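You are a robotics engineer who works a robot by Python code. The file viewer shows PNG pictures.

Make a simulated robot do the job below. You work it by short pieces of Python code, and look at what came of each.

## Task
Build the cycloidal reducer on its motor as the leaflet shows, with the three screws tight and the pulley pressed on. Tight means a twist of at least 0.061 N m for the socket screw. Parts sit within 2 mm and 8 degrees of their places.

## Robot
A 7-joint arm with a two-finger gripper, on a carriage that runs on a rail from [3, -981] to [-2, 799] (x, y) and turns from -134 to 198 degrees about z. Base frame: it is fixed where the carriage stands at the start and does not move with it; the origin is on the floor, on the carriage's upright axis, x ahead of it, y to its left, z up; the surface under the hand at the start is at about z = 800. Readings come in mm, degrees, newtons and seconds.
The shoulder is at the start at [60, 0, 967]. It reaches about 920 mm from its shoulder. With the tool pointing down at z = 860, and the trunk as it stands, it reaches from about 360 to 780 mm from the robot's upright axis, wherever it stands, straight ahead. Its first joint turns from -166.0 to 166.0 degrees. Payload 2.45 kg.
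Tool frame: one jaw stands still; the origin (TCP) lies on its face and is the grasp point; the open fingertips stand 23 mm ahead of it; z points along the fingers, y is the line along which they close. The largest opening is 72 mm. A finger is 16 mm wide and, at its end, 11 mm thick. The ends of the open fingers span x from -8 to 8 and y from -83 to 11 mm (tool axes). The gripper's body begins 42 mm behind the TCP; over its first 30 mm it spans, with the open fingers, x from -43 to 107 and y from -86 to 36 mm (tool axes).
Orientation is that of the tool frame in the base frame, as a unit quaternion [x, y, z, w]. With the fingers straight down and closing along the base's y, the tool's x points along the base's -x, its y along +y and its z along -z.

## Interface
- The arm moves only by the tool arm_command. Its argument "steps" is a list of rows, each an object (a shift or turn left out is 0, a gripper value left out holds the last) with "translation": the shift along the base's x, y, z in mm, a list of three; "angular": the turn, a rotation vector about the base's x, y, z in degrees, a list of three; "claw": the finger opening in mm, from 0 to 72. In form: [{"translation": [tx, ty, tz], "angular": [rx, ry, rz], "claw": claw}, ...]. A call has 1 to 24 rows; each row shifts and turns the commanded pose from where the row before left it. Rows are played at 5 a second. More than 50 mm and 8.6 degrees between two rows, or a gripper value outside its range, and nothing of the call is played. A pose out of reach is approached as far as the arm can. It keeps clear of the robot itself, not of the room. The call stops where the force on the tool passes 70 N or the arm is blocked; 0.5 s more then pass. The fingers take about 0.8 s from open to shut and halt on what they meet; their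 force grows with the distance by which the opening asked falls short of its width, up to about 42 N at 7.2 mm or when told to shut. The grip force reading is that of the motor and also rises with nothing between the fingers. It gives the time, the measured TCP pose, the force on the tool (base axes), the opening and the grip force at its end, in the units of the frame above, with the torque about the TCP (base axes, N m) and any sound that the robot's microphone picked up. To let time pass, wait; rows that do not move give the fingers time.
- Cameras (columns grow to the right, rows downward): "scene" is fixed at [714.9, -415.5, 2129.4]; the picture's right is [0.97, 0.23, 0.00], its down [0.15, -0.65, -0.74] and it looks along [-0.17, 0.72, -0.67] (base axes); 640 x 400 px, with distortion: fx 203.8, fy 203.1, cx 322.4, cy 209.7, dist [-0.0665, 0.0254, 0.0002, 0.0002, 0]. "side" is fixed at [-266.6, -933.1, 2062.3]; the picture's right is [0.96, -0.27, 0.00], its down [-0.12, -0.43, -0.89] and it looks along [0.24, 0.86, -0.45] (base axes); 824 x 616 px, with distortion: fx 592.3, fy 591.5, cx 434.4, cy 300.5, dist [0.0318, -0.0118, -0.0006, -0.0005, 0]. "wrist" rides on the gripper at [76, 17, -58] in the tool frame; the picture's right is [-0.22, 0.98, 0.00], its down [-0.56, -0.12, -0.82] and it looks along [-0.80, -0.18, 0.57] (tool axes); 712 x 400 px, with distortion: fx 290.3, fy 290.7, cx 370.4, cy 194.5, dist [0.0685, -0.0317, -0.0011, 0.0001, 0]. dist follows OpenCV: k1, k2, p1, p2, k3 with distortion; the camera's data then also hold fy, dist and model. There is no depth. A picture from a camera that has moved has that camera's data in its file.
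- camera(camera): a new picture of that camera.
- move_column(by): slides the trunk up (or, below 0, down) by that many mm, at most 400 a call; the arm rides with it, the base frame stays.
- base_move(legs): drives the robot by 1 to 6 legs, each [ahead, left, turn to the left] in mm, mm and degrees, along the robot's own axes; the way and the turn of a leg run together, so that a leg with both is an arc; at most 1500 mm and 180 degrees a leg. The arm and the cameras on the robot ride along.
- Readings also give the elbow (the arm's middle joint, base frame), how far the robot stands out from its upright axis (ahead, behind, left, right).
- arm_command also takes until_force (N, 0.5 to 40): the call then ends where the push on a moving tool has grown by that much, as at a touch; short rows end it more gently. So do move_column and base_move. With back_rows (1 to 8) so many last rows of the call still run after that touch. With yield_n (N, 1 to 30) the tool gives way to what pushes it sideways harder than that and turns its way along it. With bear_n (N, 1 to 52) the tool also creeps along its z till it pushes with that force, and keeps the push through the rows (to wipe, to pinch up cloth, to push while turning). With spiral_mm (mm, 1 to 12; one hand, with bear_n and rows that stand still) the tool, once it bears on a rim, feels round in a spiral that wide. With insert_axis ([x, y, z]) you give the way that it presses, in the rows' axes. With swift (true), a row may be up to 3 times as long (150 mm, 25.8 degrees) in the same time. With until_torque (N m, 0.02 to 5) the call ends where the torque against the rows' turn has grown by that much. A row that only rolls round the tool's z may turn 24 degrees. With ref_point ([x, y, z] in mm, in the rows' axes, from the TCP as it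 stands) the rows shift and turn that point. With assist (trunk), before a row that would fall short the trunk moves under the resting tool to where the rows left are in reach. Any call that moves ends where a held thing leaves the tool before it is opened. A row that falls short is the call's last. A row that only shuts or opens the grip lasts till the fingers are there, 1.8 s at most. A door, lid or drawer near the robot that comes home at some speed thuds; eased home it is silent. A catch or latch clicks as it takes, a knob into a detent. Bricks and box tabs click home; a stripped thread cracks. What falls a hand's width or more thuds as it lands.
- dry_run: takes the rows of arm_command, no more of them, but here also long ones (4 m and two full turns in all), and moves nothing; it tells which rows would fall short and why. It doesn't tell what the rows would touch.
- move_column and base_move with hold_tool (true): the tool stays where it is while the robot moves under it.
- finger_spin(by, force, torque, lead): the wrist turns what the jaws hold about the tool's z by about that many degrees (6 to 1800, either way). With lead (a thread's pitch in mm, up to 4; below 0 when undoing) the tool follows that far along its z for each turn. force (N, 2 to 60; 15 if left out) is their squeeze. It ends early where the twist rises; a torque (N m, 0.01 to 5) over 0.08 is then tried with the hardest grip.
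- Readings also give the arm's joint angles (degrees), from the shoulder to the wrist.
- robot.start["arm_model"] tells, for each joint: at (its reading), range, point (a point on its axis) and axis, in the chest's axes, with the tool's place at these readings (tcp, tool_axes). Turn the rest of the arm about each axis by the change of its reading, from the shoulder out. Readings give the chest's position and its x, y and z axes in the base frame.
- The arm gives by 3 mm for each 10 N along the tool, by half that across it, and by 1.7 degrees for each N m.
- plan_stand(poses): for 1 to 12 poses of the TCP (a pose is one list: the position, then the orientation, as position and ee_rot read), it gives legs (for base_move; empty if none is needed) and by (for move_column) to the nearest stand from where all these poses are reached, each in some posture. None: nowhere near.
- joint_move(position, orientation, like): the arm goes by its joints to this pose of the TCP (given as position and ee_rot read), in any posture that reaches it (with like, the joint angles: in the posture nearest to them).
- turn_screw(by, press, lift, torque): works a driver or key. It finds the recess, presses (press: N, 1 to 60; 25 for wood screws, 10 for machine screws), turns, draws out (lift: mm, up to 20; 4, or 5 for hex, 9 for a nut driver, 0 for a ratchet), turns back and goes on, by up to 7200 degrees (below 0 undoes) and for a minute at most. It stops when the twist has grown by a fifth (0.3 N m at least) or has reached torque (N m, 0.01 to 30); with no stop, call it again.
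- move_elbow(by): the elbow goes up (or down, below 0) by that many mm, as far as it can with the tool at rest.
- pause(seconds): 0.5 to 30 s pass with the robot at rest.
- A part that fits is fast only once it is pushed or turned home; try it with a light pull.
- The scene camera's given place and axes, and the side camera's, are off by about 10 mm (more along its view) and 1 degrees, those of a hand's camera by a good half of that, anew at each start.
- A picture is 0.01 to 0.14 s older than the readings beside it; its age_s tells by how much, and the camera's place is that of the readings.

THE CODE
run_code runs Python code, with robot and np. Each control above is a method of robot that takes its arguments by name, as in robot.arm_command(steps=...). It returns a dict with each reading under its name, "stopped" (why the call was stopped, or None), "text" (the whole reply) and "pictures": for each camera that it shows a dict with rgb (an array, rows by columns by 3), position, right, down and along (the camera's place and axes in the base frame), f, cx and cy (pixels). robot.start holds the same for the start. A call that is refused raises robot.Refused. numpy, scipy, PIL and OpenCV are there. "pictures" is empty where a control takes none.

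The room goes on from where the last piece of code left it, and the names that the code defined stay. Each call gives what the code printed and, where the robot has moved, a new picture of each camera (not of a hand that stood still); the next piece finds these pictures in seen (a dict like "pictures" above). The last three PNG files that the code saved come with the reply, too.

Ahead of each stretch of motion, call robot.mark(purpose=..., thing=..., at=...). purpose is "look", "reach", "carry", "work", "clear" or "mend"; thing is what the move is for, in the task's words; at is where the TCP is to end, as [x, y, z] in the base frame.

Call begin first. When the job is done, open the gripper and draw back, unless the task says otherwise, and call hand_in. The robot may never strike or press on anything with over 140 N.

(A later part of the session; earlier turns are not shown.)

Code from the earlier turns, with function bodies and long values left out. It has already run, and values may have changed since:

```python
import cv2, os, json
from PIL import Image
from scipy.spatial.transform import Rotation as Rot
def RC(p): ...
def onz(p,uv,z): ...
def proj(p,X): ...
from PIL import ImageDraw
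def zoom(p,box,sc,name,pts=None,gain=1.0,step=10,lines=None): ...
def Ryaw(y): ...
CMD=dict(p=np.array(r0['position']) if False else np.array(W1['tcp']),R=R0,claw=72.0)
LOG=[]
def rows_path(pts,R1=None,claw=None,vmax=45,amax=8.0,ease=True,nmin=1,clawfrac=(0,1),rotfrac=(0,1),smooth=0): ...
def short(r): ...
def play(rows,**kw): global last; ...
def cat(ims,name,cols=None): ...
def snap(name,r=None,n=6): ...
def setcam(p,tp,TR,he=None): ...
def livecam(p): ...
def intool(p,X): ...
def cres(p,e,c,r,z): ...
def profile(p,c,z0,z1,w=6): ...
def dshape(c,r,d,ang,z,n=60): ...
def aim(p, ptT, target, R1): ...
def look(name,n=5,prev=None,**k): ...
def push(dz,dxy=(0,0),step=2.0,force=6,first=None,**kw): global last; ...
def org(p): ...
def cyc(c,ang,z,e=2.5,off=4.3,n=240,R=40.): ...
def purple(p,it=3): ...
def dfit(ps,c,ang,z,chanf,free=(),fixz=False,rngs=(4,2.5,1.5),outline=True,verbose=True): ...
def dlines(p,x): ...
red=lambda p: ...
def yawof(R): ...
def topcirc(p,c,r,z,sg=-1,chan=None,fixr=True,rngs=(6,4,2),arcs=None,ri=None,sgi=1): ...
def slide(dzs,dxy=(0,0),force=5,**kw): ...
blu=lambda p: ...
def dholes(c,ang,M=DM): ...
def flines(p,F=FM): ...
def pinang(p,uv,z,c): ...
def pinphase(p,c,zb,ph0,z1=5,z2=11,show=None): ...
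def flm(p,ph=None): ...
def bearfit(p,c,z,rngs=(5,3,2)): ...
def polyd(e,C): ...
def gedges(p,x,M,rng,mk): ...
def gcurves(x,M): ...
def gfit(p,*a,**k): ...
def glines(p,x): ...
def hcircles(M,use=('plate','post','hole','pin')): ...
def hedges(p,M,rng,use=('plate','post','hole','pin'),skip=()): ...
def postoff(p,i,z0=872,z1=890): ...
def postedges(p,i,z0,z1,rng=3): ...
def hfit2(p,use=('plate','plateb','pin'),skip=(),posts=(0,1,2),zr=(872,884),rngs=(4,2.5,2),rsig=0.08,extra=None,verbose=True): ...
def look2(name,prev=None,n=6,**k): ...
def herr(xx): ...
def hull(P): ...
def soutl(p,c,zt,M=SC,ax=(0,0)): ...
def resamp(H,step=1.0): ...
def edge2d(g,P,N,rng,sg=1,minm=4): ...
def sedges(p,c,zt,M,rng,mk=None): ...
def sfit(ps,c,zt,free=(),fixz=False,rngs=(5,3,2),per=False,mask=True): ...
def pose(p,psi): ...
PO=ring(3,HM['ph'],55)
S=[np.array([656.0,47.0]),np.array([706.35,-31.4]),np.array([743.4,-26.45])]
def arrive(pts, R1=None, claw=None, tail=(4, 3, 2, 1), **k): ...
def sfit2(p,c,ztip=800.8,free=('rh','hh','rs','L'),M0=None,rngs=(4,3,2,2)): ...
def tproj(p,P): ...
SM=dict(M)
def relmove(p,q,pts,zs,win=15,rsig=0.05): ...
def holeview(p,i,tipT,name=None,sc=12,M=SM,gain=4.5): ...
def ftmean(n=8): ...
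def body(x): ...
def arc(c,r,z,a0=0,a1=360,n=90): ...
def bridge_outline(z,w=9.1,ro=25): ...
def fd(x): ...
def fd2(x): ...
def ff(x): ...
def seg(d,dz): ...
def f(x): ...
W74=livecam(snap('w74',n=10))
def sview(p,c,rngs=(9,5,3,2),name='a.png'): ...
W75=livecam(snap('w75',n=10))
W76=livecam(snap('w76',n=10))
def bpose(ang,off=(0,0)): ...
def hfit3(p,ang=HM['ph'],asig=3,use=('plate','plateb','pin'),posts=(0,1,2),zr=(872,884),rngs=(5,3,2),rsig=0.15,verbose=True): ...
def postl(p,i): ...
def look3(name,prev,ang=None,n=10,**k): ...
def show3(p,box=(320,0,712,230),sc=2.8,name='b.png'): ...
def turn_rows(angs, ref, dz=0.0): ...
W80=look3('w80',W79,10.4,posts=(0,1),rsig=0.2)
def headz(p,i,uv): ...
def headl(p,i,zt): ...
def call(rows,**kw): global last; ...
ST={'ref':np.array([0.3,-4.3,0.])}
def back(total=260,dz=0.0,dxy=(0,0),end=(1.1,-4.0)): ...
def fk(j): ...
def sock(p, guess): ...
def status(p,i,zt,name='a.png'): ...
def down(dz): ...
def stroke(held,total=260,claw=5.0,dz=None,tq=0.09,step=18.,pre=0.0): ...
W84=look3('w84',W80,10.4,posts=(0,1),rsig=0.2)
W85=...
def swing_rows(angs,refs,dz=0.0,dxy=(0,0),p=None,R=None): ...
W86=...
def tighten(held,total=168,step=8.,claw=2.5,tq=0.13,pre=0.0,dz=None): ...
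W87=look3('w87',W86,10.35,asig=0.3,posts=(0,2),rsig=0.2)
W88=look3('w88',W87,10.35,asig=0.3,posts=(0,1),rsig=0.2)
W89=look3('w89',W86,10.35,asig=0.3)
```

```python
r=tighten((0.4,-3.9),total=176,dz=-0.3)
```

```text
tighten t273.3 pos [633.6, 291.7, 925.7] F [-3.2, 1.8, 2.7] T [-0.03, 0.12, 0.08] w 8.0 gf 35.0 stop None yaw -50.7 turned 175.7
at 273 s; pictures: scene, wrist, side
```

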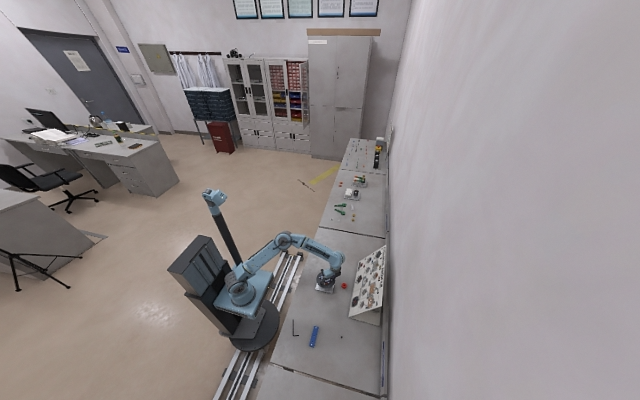

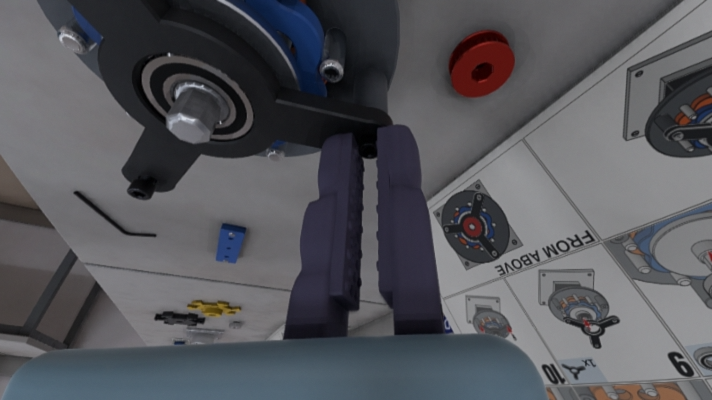

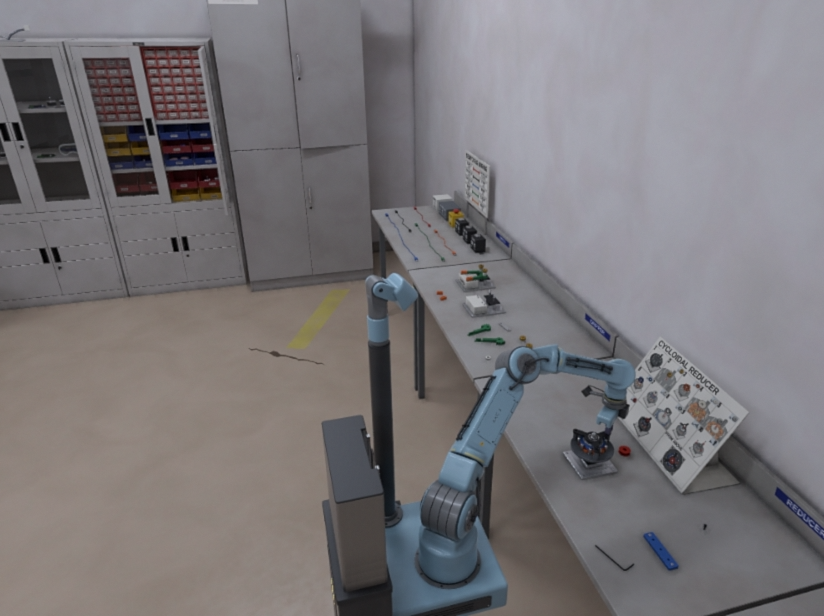

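```python
def twist(n=3,sec=0.5):
    F=[];T=[]
    for i in range(n):
        r=robot.pause(seconds=sec);F.append(r['contact_force']);T.append(r['torque'])
    F=np.array(F);T=np.array(T);rr=CMD['R'].apply(ST['ref'])/1000
    print('F',F.tolist(),'T',T.tolist(),'screw twist',(T[:,2]-(rr[0]*F[:,1]-rr[1]*F[:,0])).round(3));return r
r=twist();print(r['text'])
W90=look3('w90',W87,10.35,asig=0.3,posts=(0,2),rsig=0.2)
zt,t=status(W90,0,907.1)
cat([zoom(q,(355,140,385,168),16,None,gain=9) for q in (W89,W90)],'b.png')
```

```text
F [[-2.8, 1.1, 3.3], [-3.6, 0.6, 3.3], [-2.5, 1.7, 4.1]] T [[-0.01, 0.08, 0.01], [0.03, 0.1, 0.01], [0.0, 0.08, -0.01]] screw twist [0.02  0.02  0.001]
time: 274.8
position: [633.6, 291.6, 925.7]
ee_rot: [0.43, 0.903, 0.0, -0.002]
contact_force: [-2.5, 1.7, 4.1]
mean force: [-3.51, 1.86, 3.11]
torque: [0.0, 0.08, -0.01]
width: 8.0
gripper_force: 34.9
joint angles: [-46.1, 53.9, -49.8, 73.2, 16.5, 84.2, 22.0]
elbow: [317.1, 292.3, 1185.4]
trunk travel left (down, up): [-450.0, 140.0]
robot x, y, heading: [2.0, 70.3, -0.2]
stands out: [696.0, 228.0, 943.0, 1257.0]
chest position: [-0.3, 65.8, 967.1]
chest axes: [[1.0, 0.0006, 0.0004], [-0.0006, 1.0, -0.0001], [-0.0004, 0.0001, 1.0]]
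dev [-0.4   0.83  2.16 -0.1  -0.04 -0.03 10.72 -0.47 -0.38] sd [0.19 0.26 0.17 0.14] posts [0.06] plate [('plate', 52, np.float64(0.16))] holes [array([-0.93,  0.15]), array([-1.16, -0.51]), array([-0.47, -0.38])]
head top [631.2  290.72 907.25] axis in tool [ 0.36 -3.88 18.87] tp [634.19 292.8  926.11]
at 275 s; pictures: scene, wrist, side, a.png, b.png
```

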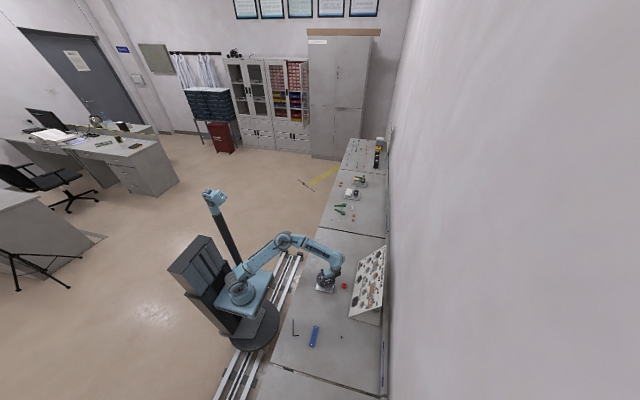

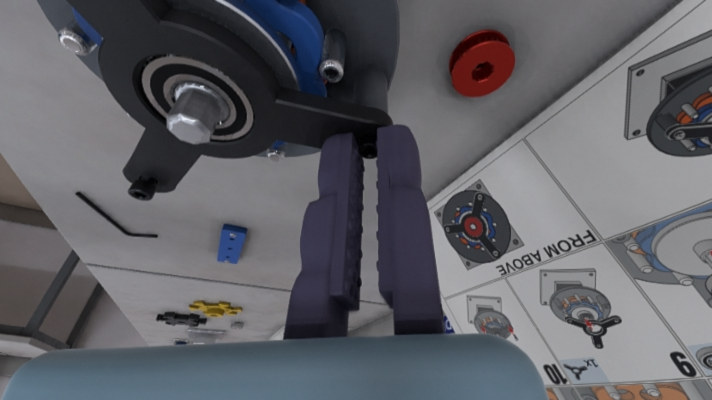

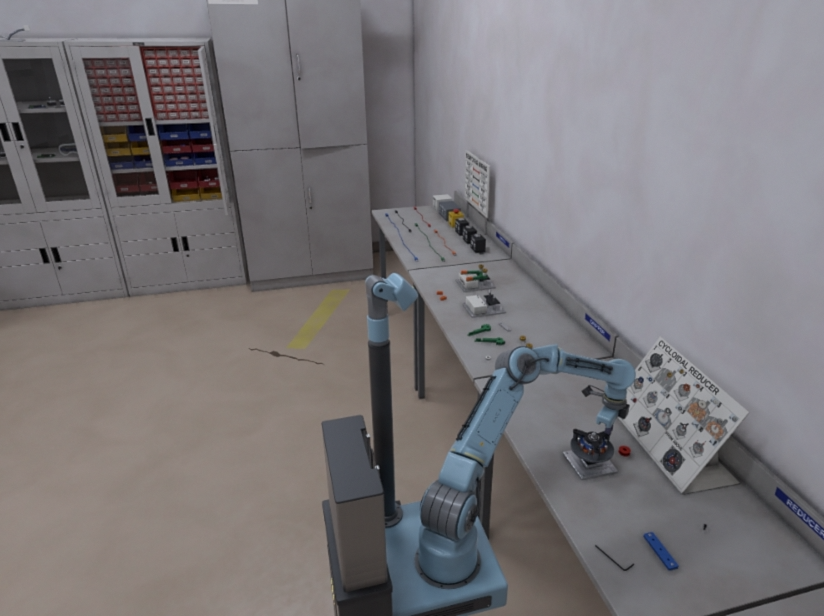

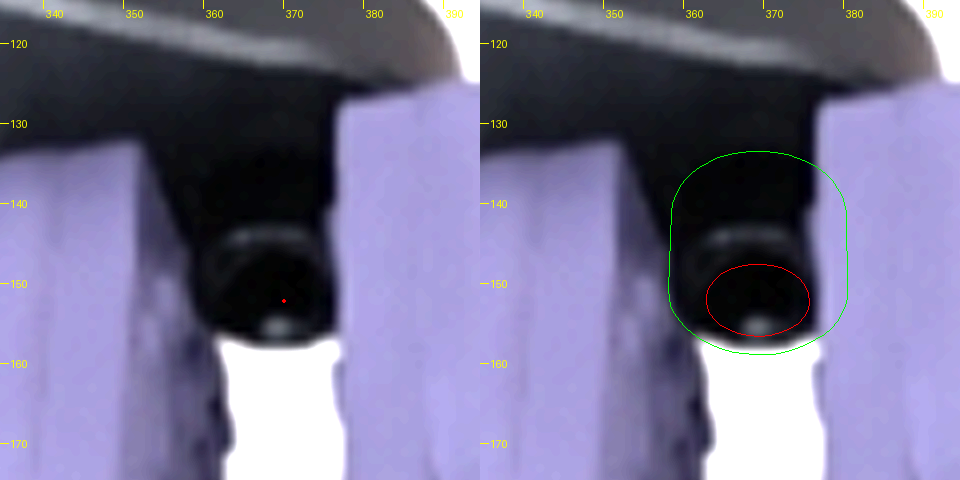

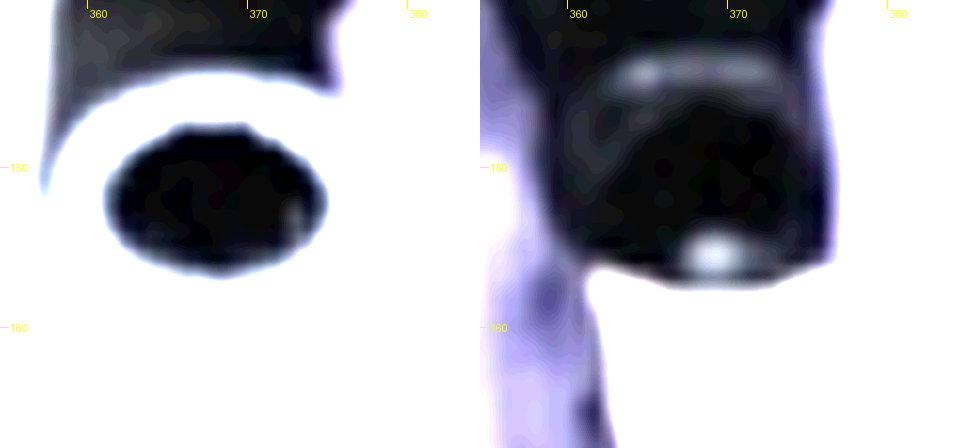

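```python
r=tighten((0.4,-3.9),total=80,step=5,claw=0,tq=0.09,dz=0)
```

```text
tighten t279.4 pos [634.6, 287.8, 925.0] F [-3.5, -0.4, 0.3] T [-0.01, 0.09, 0.0] w 8.0 gf 35.0 stop stopped in row 13: the torque grew by the amount asked; the commanded pose is now the measured one yaw -107.2 turned 56.2
time: 279.4
position: [634.6, 287.8, 925.0]
ee_rot: [0.805, 0.594, -0.003, -0.003]
contact_force: [-3.5, -0.4, 0.3]
torque: [-0.01, 0.09, 0.0]
width: 8.0
gripper_force: 35.0
joint angles: [-50.9, 60.8, -65.7, 73.4, 26.0, 94.1, 66.8]
elbow: [314.9, 326.6, 1153.0]
joints allow a turn about the tool's z of: [160.0, -290.0]
trunk travel left (down, up): [-450.0, 140.0]
robot x, y, heading: [2.0, 70.3, -0.2]
stands out: [700.0, 228.0, 943.0, 1257.0]
chest position: [-0.2, 65.7, 967.0]
chest axes: [[1.0, 0.0006, 0.0003], [-0.0006, 1.0, 0.0], [-0.0003, 0.0, 1.0]]
stopped in row 13: the torque grew by the amount asked; the commanded pose is now the measured one
at 279 s; pictures: scene, wrist, side
```

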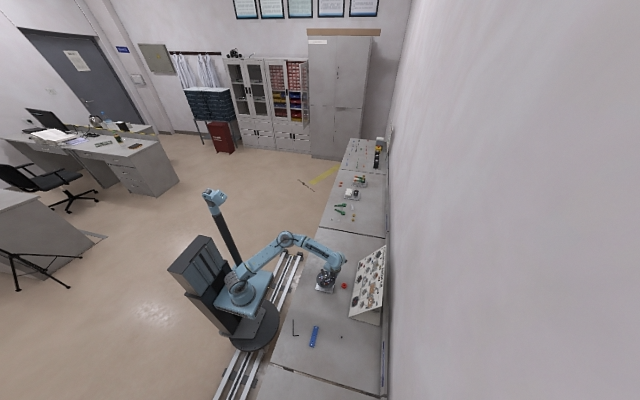

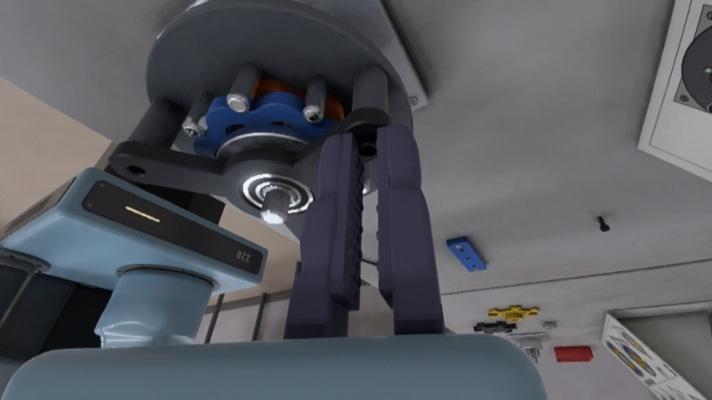

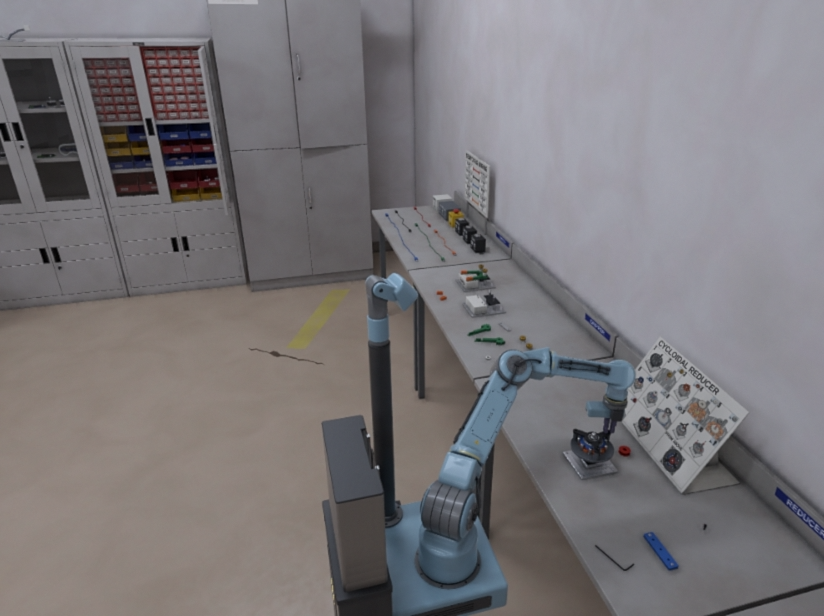

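```python
Wa=snap('w91',n=10)
r=tighten((0.4,-3.9),total=30,step=2.5,claw=None,tq=0.13,dz=0)
Wb=snap('w92',n=10)
cat([zoom(q,(355,138,385,166),16,None,gain=9) for q in (W90,Wa,Wb)],'b.png')
```

```text
tighten t283.6 pos [632.8, 285.9, 924.4] F [-4.1, 0.5, 2.4] T [0.06, 0.07, 0.04] w 8.0 gf 34.6 stop None yaw -136.7 turned 29.5
at 284 s; pictures: scene, wrist, side, b.png
```

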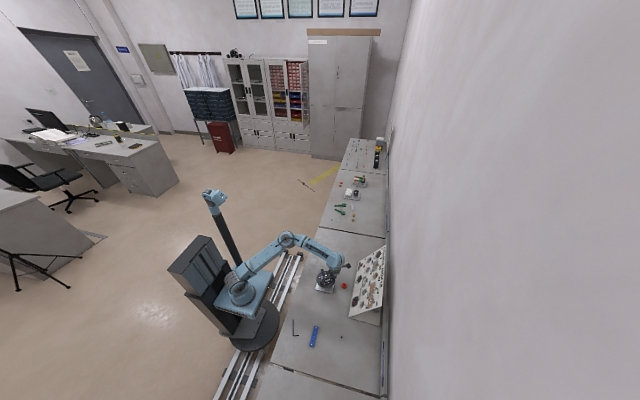

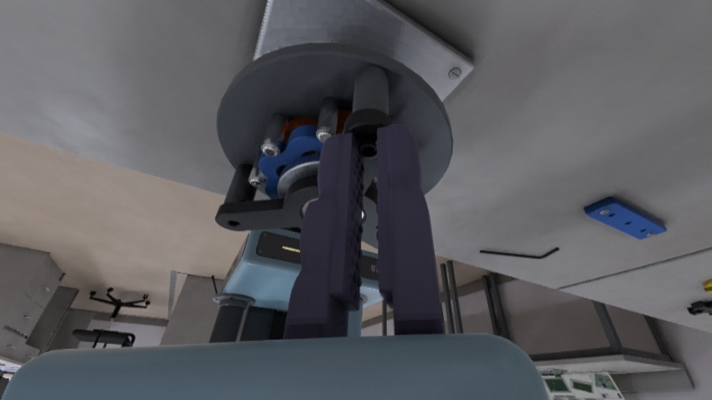

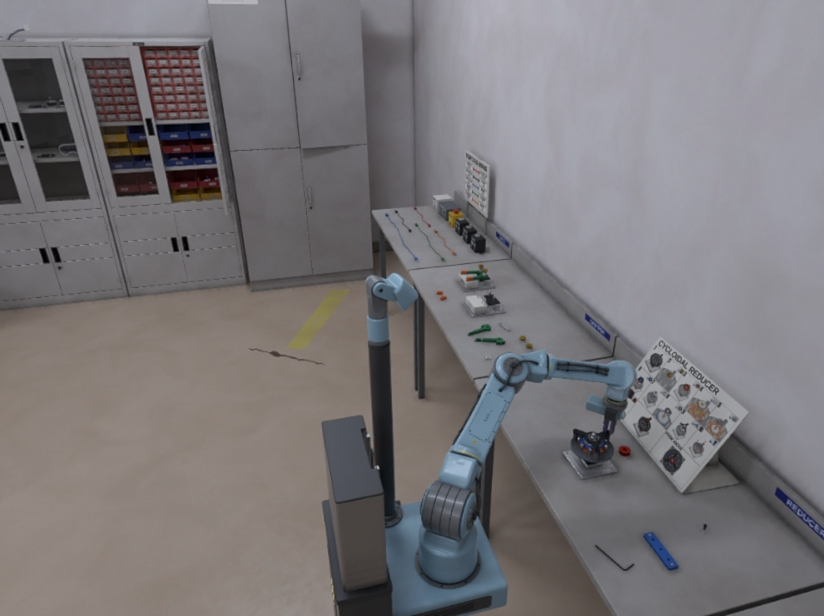

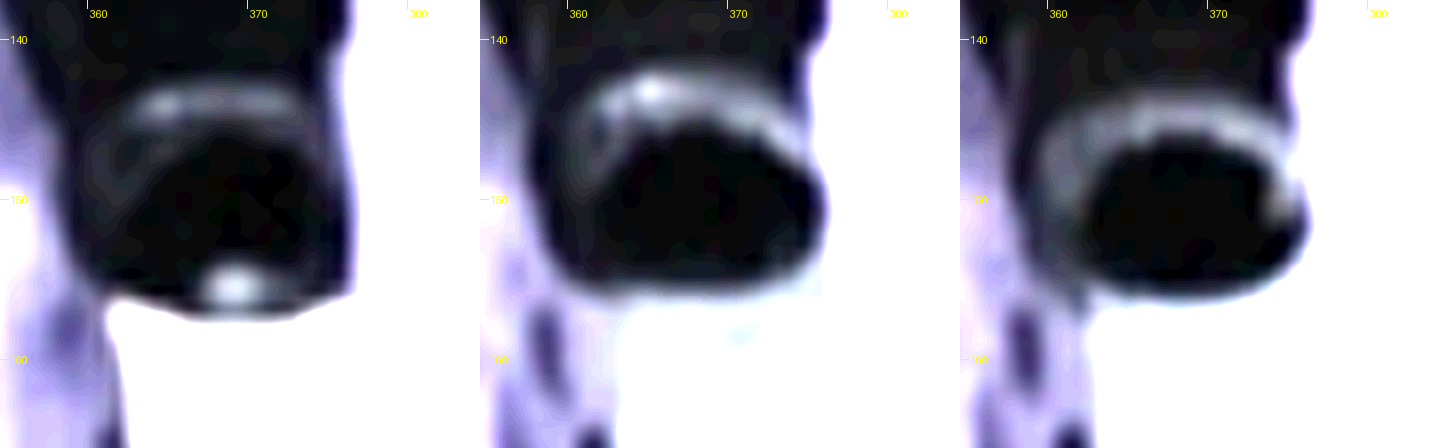

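```python
W92=look3('w92',W88,10.35,n=30,asig=0.3,posts=(0,1),rsig=0.2)
hfit3(W84,10.35,asig=0.3,posts=(0,1),rsig=0.2,rngs=(3,2))
for q,z in ((W80,910.4),(W84,908.5),(W88,907.3),(W92,906.9)): status(q,0,z)
# the same patch of the world in each view, seen in the plane through the screw's axis
def axview(p,i,sc=22,gain=7,z0=897,z1=915):
    v=p['position'][:2]-PO[i];v/=np.linalg.norm(v);w=np.array([-v[1],v[0]])
    a=np.arange(-9,9,1/sc);z=np.arange(z1,z0,-1/sc);X=PO[i][None,None,:]+a[None,:,None]*w+0*z[:,None,None];Z=z[:,None]+0*a[None,:]
    uv=proj(p,np.c_[X.reshape(-1,2),Z.ravel()]).reshape(len(z),len(a),2).astype(np.float32)
    b=cv2.remap(p['rgb'],uv[...,0],uv[...,1],cv2.INTER_CUBIC);im=Image.fromarray(np.clip(b*float(gain),0,255).astype(np.uint8));d=ImageDraw.Draw(im)
    for zz in range(z0+1,z1): y=(z1-zz)*sc;d.line([0,y,10,y],fill=(255,255,0));d.text((12,y-5),str(zz),fill=(255,255,0))
    return im
cat([axview(q,0,sc=16,z0=890,z1=916) for q in (W80,W84,W88,W92)],'b.png')
```

```text
dev [-1.27 -0.09  1.56  0.43  0.4   0.12 10.57 -0.07 -0.48] sd [0.09 0.12 0.15 0.13] posts [ 0.16  0.1  -0.4   0.25] plate [('plate', 70, np.float64(0.17)), ('plateb', 66, np.float64(0.19))] holes [array([-0.36, -0.14]), array([-0.51, -0.56]), array([-0.07, -0.48])]
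dev [-0.55  0.76  1.06 -0.09  0.11 -0.   10.52 -0.17 -0.24] sd [0.1  0.13 0.15 0.14] posts [ 0.08  0.31 -0.23 -0.05] plate [('plate', 67, np.float64(0.13)), ('plateb', 67, np.float64(0.15))] holes [array([-0.41,  0.04]), array([-0.53, -0.31]), array([-0.17, -0.24])]
head top [630.9  290.69 910.4 ] axis in tool [ 0.32 -3.69 18.24] tp [633.34 287.76 928.64]
head top [630.97 290.58 908.38] axis in tool [ 0.26 -3.81 18.83] tp [633.5  287.76 927.21]
head top [630.95 290.62 907.34] axis in tool [-0.12 -3.55 17.84] tp [633.4  287.92 925.17]
head top [630.95 290.62 907.35] axis in tool [ 1.64 -3.76 18.07] tp [632.45 286.6  925.39]
at 284 s; pictures: a.png, b.png
```

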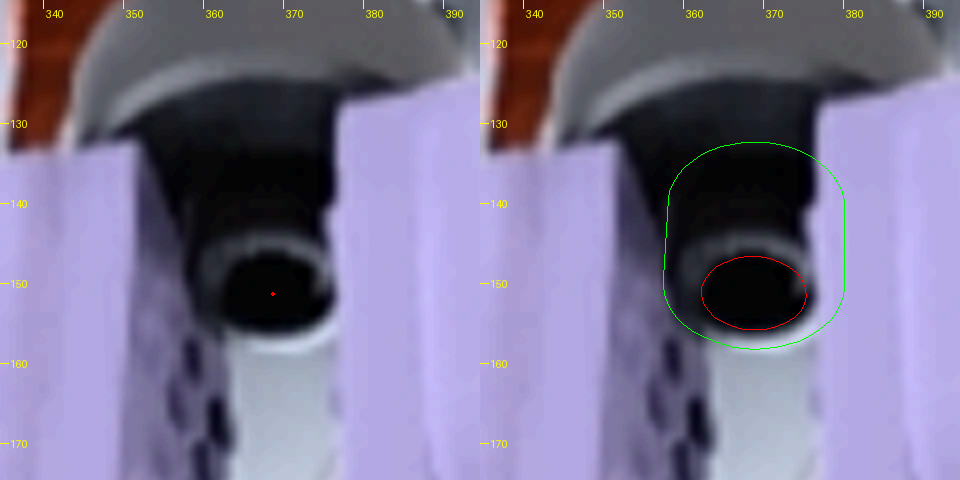

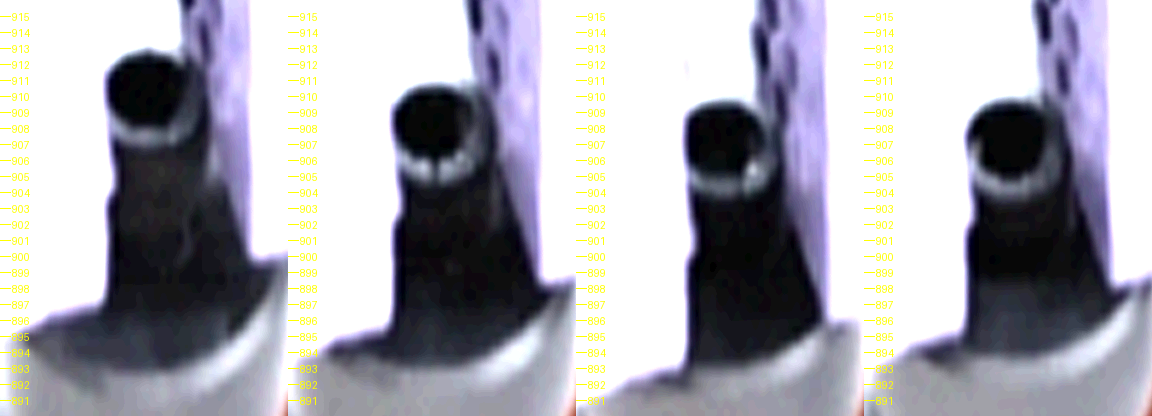

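```python
print([(r_['time'],[l for l in r_['text'].split('\n') if any(w in l.lower() for w in('sound','heard','crack','click','thud'))]) for r_ in LOG if any(w in r_['text'].lower() for w in('sound','heard','crack','click','thud'))])
ST['ref']=np.array([1.5,-3.9,0.])
r=tighten((1.5,-3.9),total=20,step=2.5,claw=None,tq=0.085,dz=0,pre=0.8)
```

```text
[]
tighten t285.6 pos [631.9, 287.7, 925.4] F [-4.6, 2.5, -0.6] T [0.03, 0.08, 0.03] w 8.0 gf 33.1 stop None yaw -156.9 turned 19.8
at 286 s; pictures: scene, wrist, side
```

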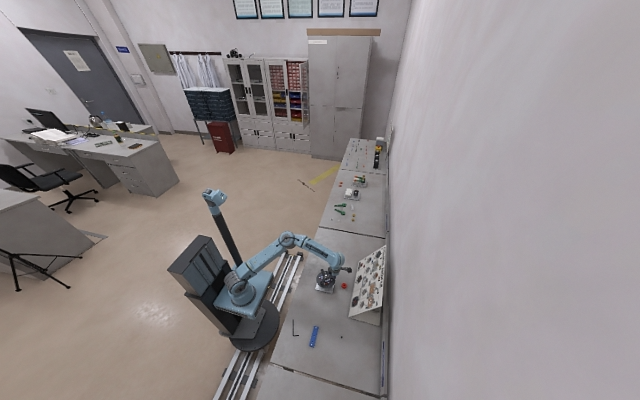

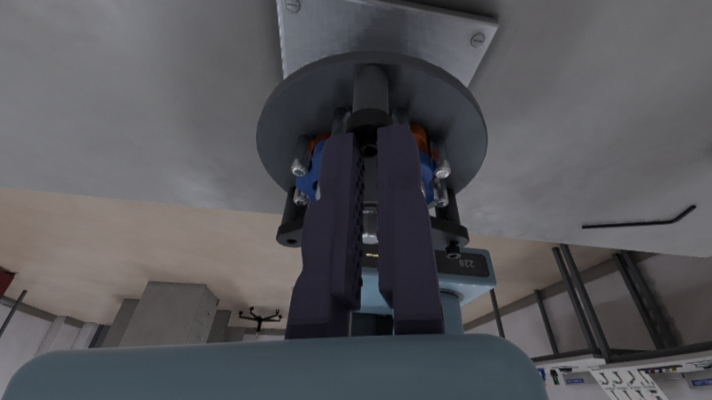

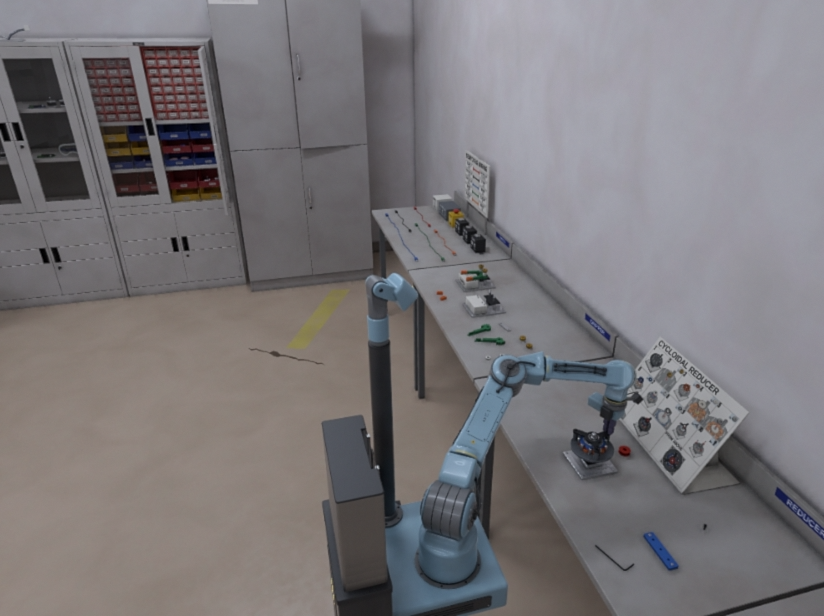

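```python
print([(r_['time'],r_['width'],r_['gripper_force']) for r_ in LOG if r_.get('gripper_force',0)>34])
r=robot.finger_spin(by=25,force=60,torque=0.09,lead=0.8);last=r;LOG.append(r)
print(r['text']);print(yawof(Rot.from_quat(r['ee_rot'])))
```

```text
[(30.9, 59.1, 41.2), (33.8, 59.1, 41.2), (34.6, 59.1, 41.0), (35.4, 59.1, 41.1), (36.4, 59.1, 41.1), (37.0, 59.1, 40.7), (75.5, 59.2, 40.7), (79.5, 59.2, 41.0), (80.5, 59.2, 41.3), (81.3, 59.2, 40.7), (82.2, 59.2, 40.6), (122.2, 17.0, 35.3), (124.7, 17.0, 35.5), (126.4, 17.0, 35.3), (128.7, 17.0, 35.5), (129.4, 17.0, 35.7), (141.6, 8.3, 35.0), (142.7, 8.3, 35.8), (144.3, 8.3, 35.4), (182.4, 7.2, 41.8), (202.9, 8.0, 34.2), (206.2, 8.0, 34.2), (273.3, 8.0, 35.0), (279.4, 8.0, 35.0), (283.6, 8.0, 34.6)]
time: 297.6
position: [630.5, 286.5, 925.3]
ee_rot: [1.0, 0.015, -0.004, -0.004]
contact_force: [1.2, -0.9, 0.5]
mean force: [-0.07, -0.76, 0.17]
torque: [-0.03, 0.02, -0.03]
width: 14.1
gripper_force: 0.1
joint angles: [-54.3, 69.5, -81.9, 74.7, 34.0, 107.6, 125.5]
elbow: [311.9, 357.7, 1105.4]
trunk travel left (down, up): [-450.0, 140.0]
robot x, y, heading: [2.0, 70.3, -0.2]
stands out: [739.0, 228.0, 943.0, 1257.0]
chest position: [-0.0, 65.6, 967.0]
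chest axes: [[1.0, 0.0006, 0.0], [-0.0006, 1.0, 0.0001], [0.0, -0.0001, 1.0]]
fingers rolled: 17.0
strokes: 2
stopped: the twist at the wrist rose to the torque asked for
-178.2784305757685
at 298 s; pictures: scene, wrist, side
```

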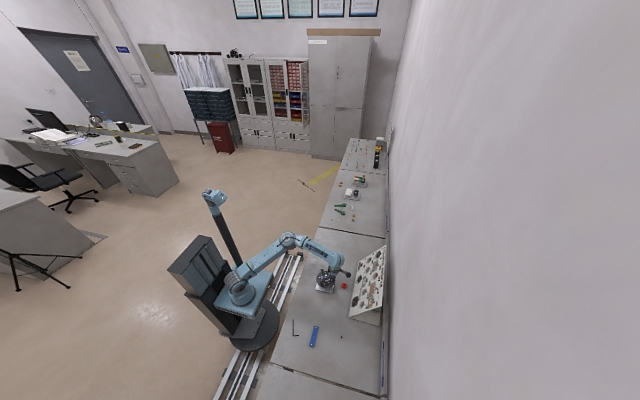

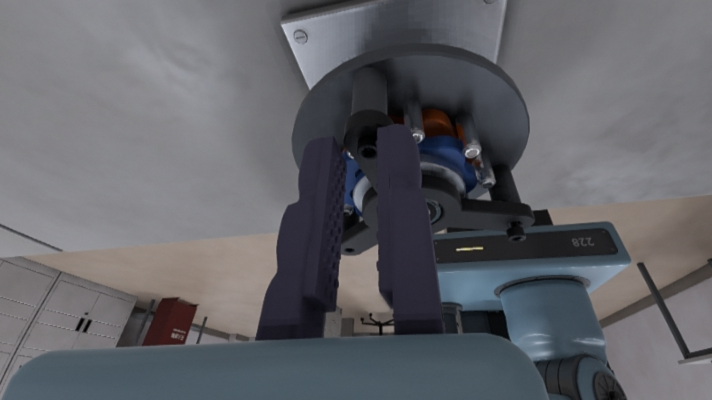

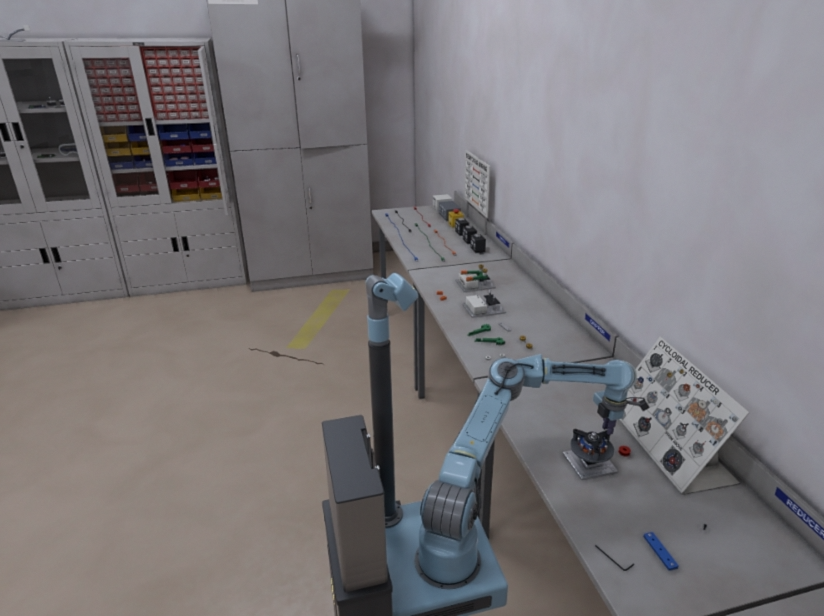

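```python
def resync(name,r,prev=None,posts=(0,1,2),ang=10.4):
    CMD['p']=np.array(r['position'],float);CMD['R']=Rot.from_quat(r['ee_rot']);CMD['claw']=r['width']
    p=livecam(snap(name,n=12));hfit3(p,ang,asig=0.3,posts=posts,rsig=0.2,rngs=(6,4,2.5,2))
    CMD['p']=p['tp']-[-0.4,0.6,1.2];CMD['R']=p['TR'];p['cmd']=(CMD['p'].copy(),CMD['R'])
    print('tilt',np.degrees(p['TR'].apply([0,0,1])[:2]).round(2),'yaw %.1f'%yawof(p['TR']));return p
W93=resync('w93',r,posts=(0,2))
zt,t=status(W93,0,907.35)
x3,_=sfit2(W76,S[2],free=(),M0=SM,rngs=(8,5,3,2))
x3,_=sfit2(W75,S[2],free=(),M0=SM,rngs=(8,5,3,2))
```

```text
dev [-0.32 -0.   -0.11 -0.19 -0.05 -0.01 10.53 -0.47 -0.35] sd [0.1  0.12 0.16 0.14] posts [ 0.06  0.28 -0.   -0.07] plate [('plate', 56, np.float64(0.17)), ('plateb', 66, np.float64(0.11))] holes [array([-0.71, -0.06]), array([-0.84, -0.41]), array([-0.47, -0.35])]
tilt [-0.41  0.26] yaw -178.3
head top [630.95 290.6  907.06] axis in tool [ 1.02 -4.   18.15] tp [630.18 286.5  925.19]
screw [743.37 -27.57] top 817.43 res 0.13 n 97 in tool [-13.83 -39.95  17.57]
screw [743.16 -24.91] top 817.43 res 0.07 n 48 in tool [-16.05 -42.    18.09]
at 298 s; pictures: a.png
```

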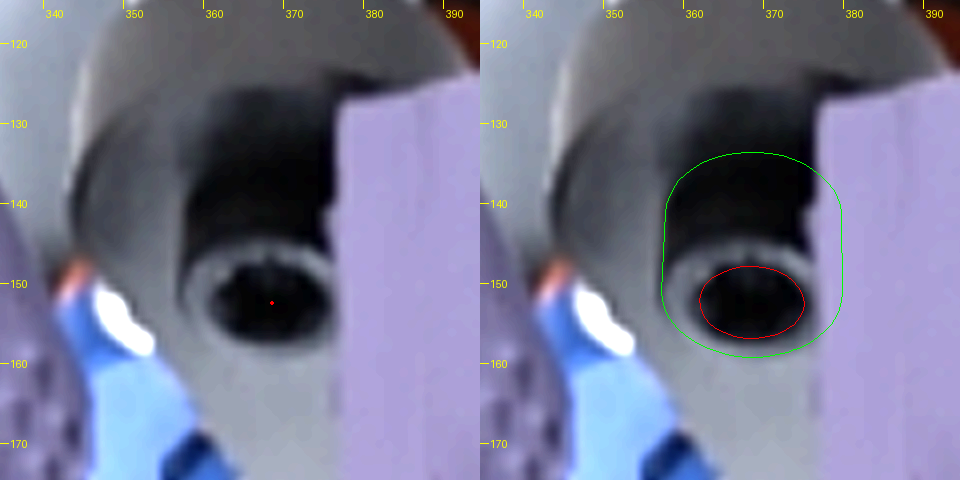

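```python
print('wall foot',onz(W74,[(2,234),(100,260),(205,286)],801).round(0))
R1=Ryaw(75);ty=R1.apply([0,1,0])[:2]
c=np.array([743.3,-27.6])+ty*6.0
robot.mark(purpose='reach',thing='socket screw',at=[float(c[0]),float(c[1]),835.0])
def fly(pts,R1,turn,claw=None,tail=(4,3,2,1),first=None,amax=16,**k):
    # like arrive, with a given sense of turning (degrees about z) and swift rows; first: a small step played ahead
    pre=[]
    if first is not None: pre=[dict(translation=[float(v) for v in q]) for q in first];CMD['p']=CMD['p']+np.sum(first,0)
    pts=[np.array(q,float) for q in pts];end=pts[-1].copy();pts[-1]=end+[0,0,sum(tail)]
    tot=turn+((yawof(R1)-yawof(CMD['R'])-turn+180)%360-180)
    CMD['rv']=np.array([0,0,tot]);rows,_,_=rows_path(pts,R1,claw,amax=amax,**k)
    fix=(R1*(Rot.from_euler('z',tot,degrees=True)*CMD['R']).inv()).as_rotvec(degrees=True)
    rows[-1]['angular']=[float(v) for v in (Rot.from_rotvec(fix,degrees=True)*Rot.from_rotvec(rows[-1]['angular'],degrees=True)).as_rotvec(degrees=True)]
    rows=pre+rows+[dict(translation=[0.,0.,-float(z)]) for z in tail]
    r=play(rows,swift=True);CMD['p']=end;CMD['R']=R1
    if claw is not None: CMD['claw']=claw
    print(len(rows),'rows',short(r),r['joint angles'])
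    if r['stopped']: print(r['text'])
    return r
p0=CMD['p'].copy()
fly([p0+[0,-3,28],[670,150,945],np.r_[c+[-6,18],875],np.r_[c,842.5]],R1,253,claw=17.5,first=[CMD['R'].apply([0,1.5,-1.0]),[0,0,7]],smooth=25,rotfrac=(0.03,0.8))
W94=livecam(snap('w94',n=10));setcam(W94,CMD['p']+[-0.3,0,1.5],CMD['R'])
x=sview(W94,[743.3,-27.6])
```

```text
wall foot [[985. -54. 801.]
 [974.   3. 801.]
 [958.  88. 801.]]
28 rows t303.8 pos [739.6, -26.7, 843.1] F [0.7, 0.2, -0.3] T [-0.05, 0.02, 0.0] w 18.0 gf 0.0 stop None [4.7, 61.6, -7.8, 53.7, -13.8, 76.9, -108.4]
screw [742.54 -28.34] top 817.43 res 0.08 n 93 in tool [ 0.84 -5.75 26.57]
at 304 s; pictures: scene, wrist, side, a.png
```

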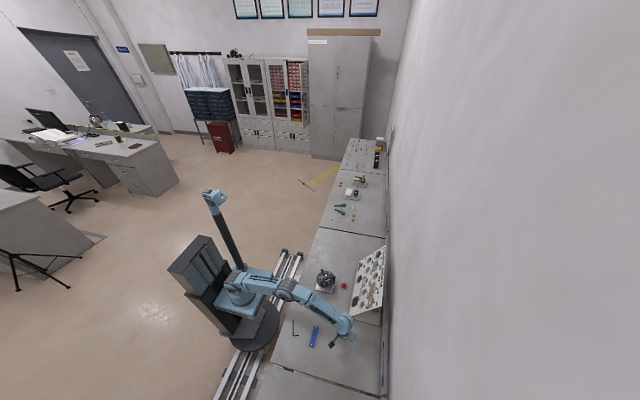

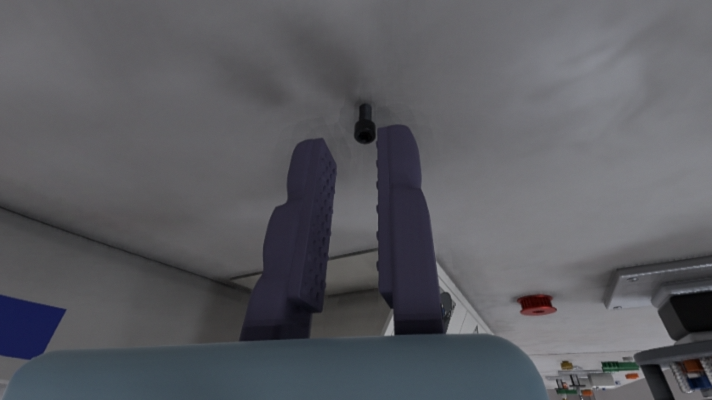

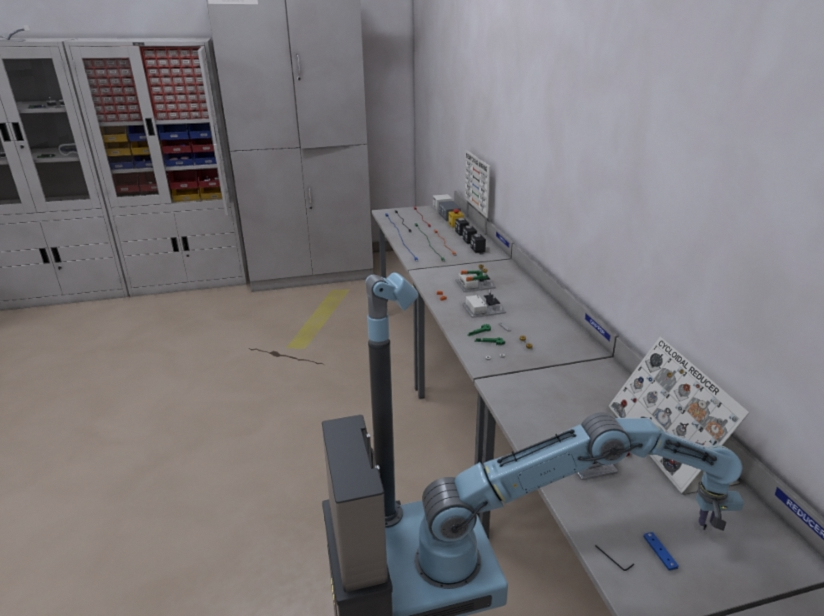

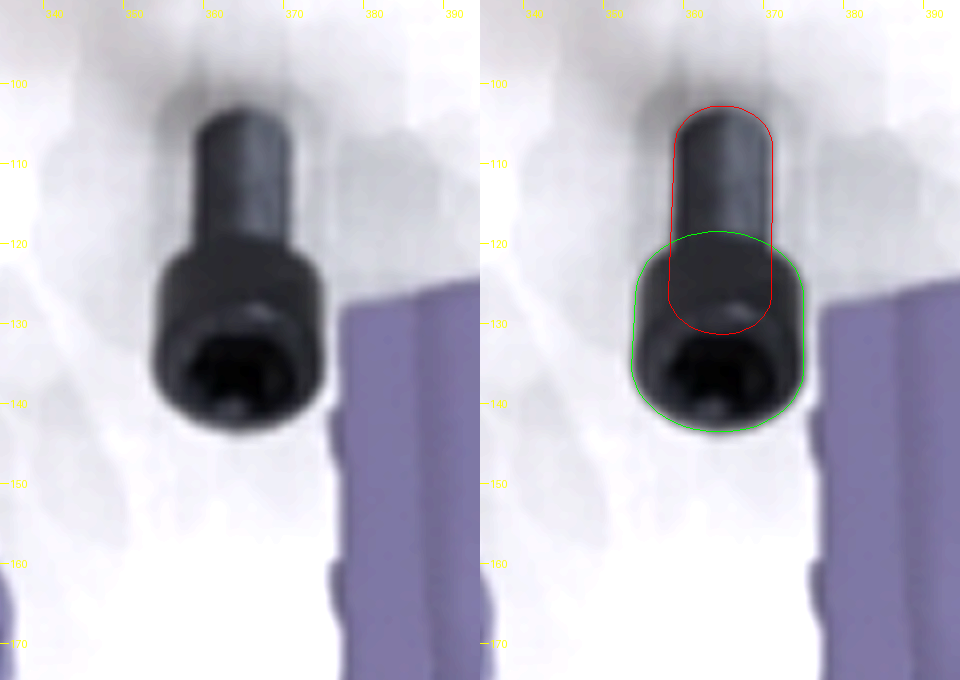

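```python
r=slide([2.5,3,2.0,1.1],force=3)
W95=livecam(snap('w95',n=10));setcam(W95,CMD['p']+[-0.3,0,1.2],CMD['R'])
x=sview(W95,x[:2],rngs=(6,4,3,2))
xf=sfit([W95],x,817.4,rngs=(3,2));print(intool(W95,xf[:3]),'(nominal-size fit; was 3.06 deeper than the bench fit at the first screw)')
```

```text
t305.0 pos [738.3, -24.9, 835.5] F [0.7, 0.6, -0.6] T [0.0, -0.01, -0.02] w 18.0 gf 0.1 stop None
screw [742.76 -28.46] top 817.43 res 0.09 n 102 in tool [ 0.89 -5.99 17.67]
screw [744.22 -25.93 814.53  -0.  ] res 0.15 n 104
[-1.92555169 -6.74856018 20.57269559] (nominal-size fit; was 3.06 deeper than the bench fit at the first screw)
at 305 s; pictures: scene, wrist, side, a.png
```

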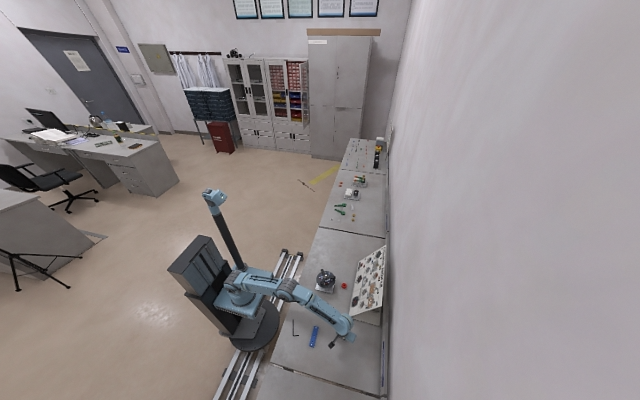

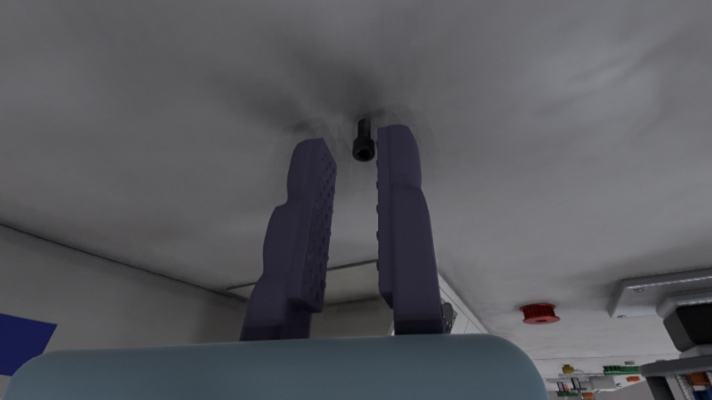

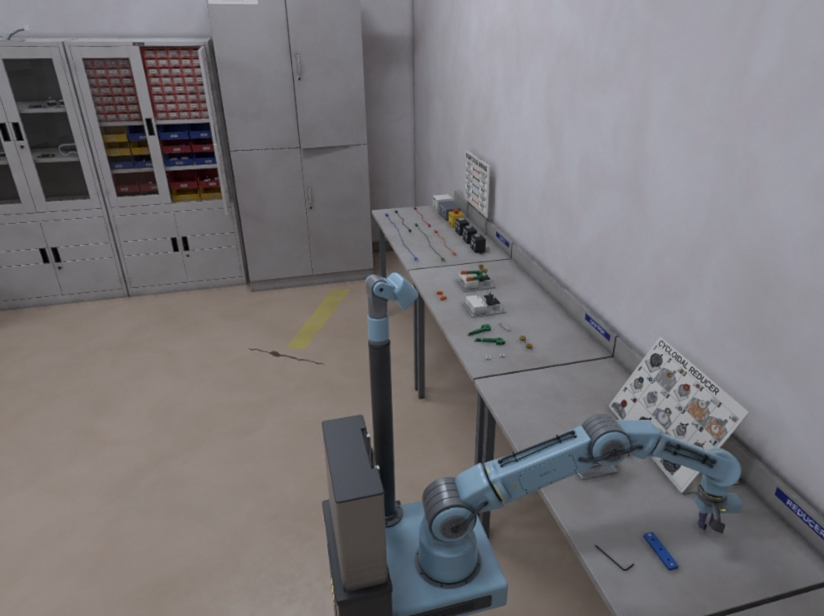

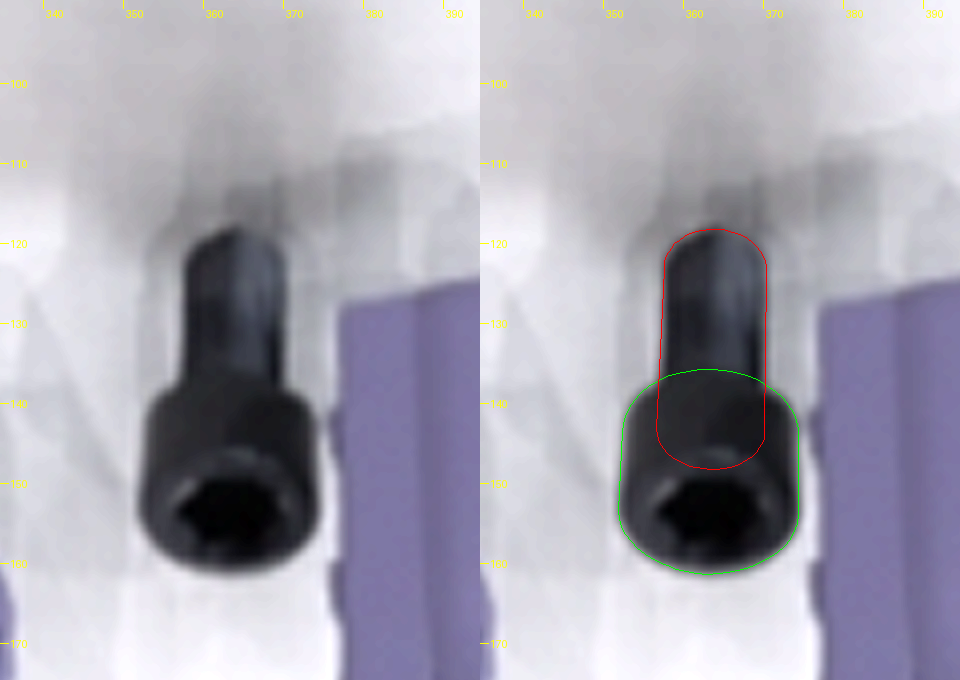

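```python
d=CMD['R'].apply([0.5,-1.3,0.0])
r=play([dict(translation=[float(v) for v in d]),dict(translation=[0,0,0]),dict(claw=3.0)]);CMD['p']=CMD['p']+d;CMD['claw']=3.0;print(short(r))
W96=livecam(snap('w96',n=10));setcam(W96,CMD['p']+[-0.3,0,1.2],CMD['R'])
x=sview(W96,x[:2],rngs=(6,4,3,2))
```

```text
t306.3 pos [739.6, -25.5, 834.1] F [-0.5, 0.2, -0.1] T [-0.02, 0.0, 0.0] w 8.2 gf 34.5 stop None
screw [742.47 -27.62] top 817.43 res 0.17 n 57 in tool [-0.34 -4.2  17.67]
at 306 s; pictures: scene, wrist, side, a.png
```

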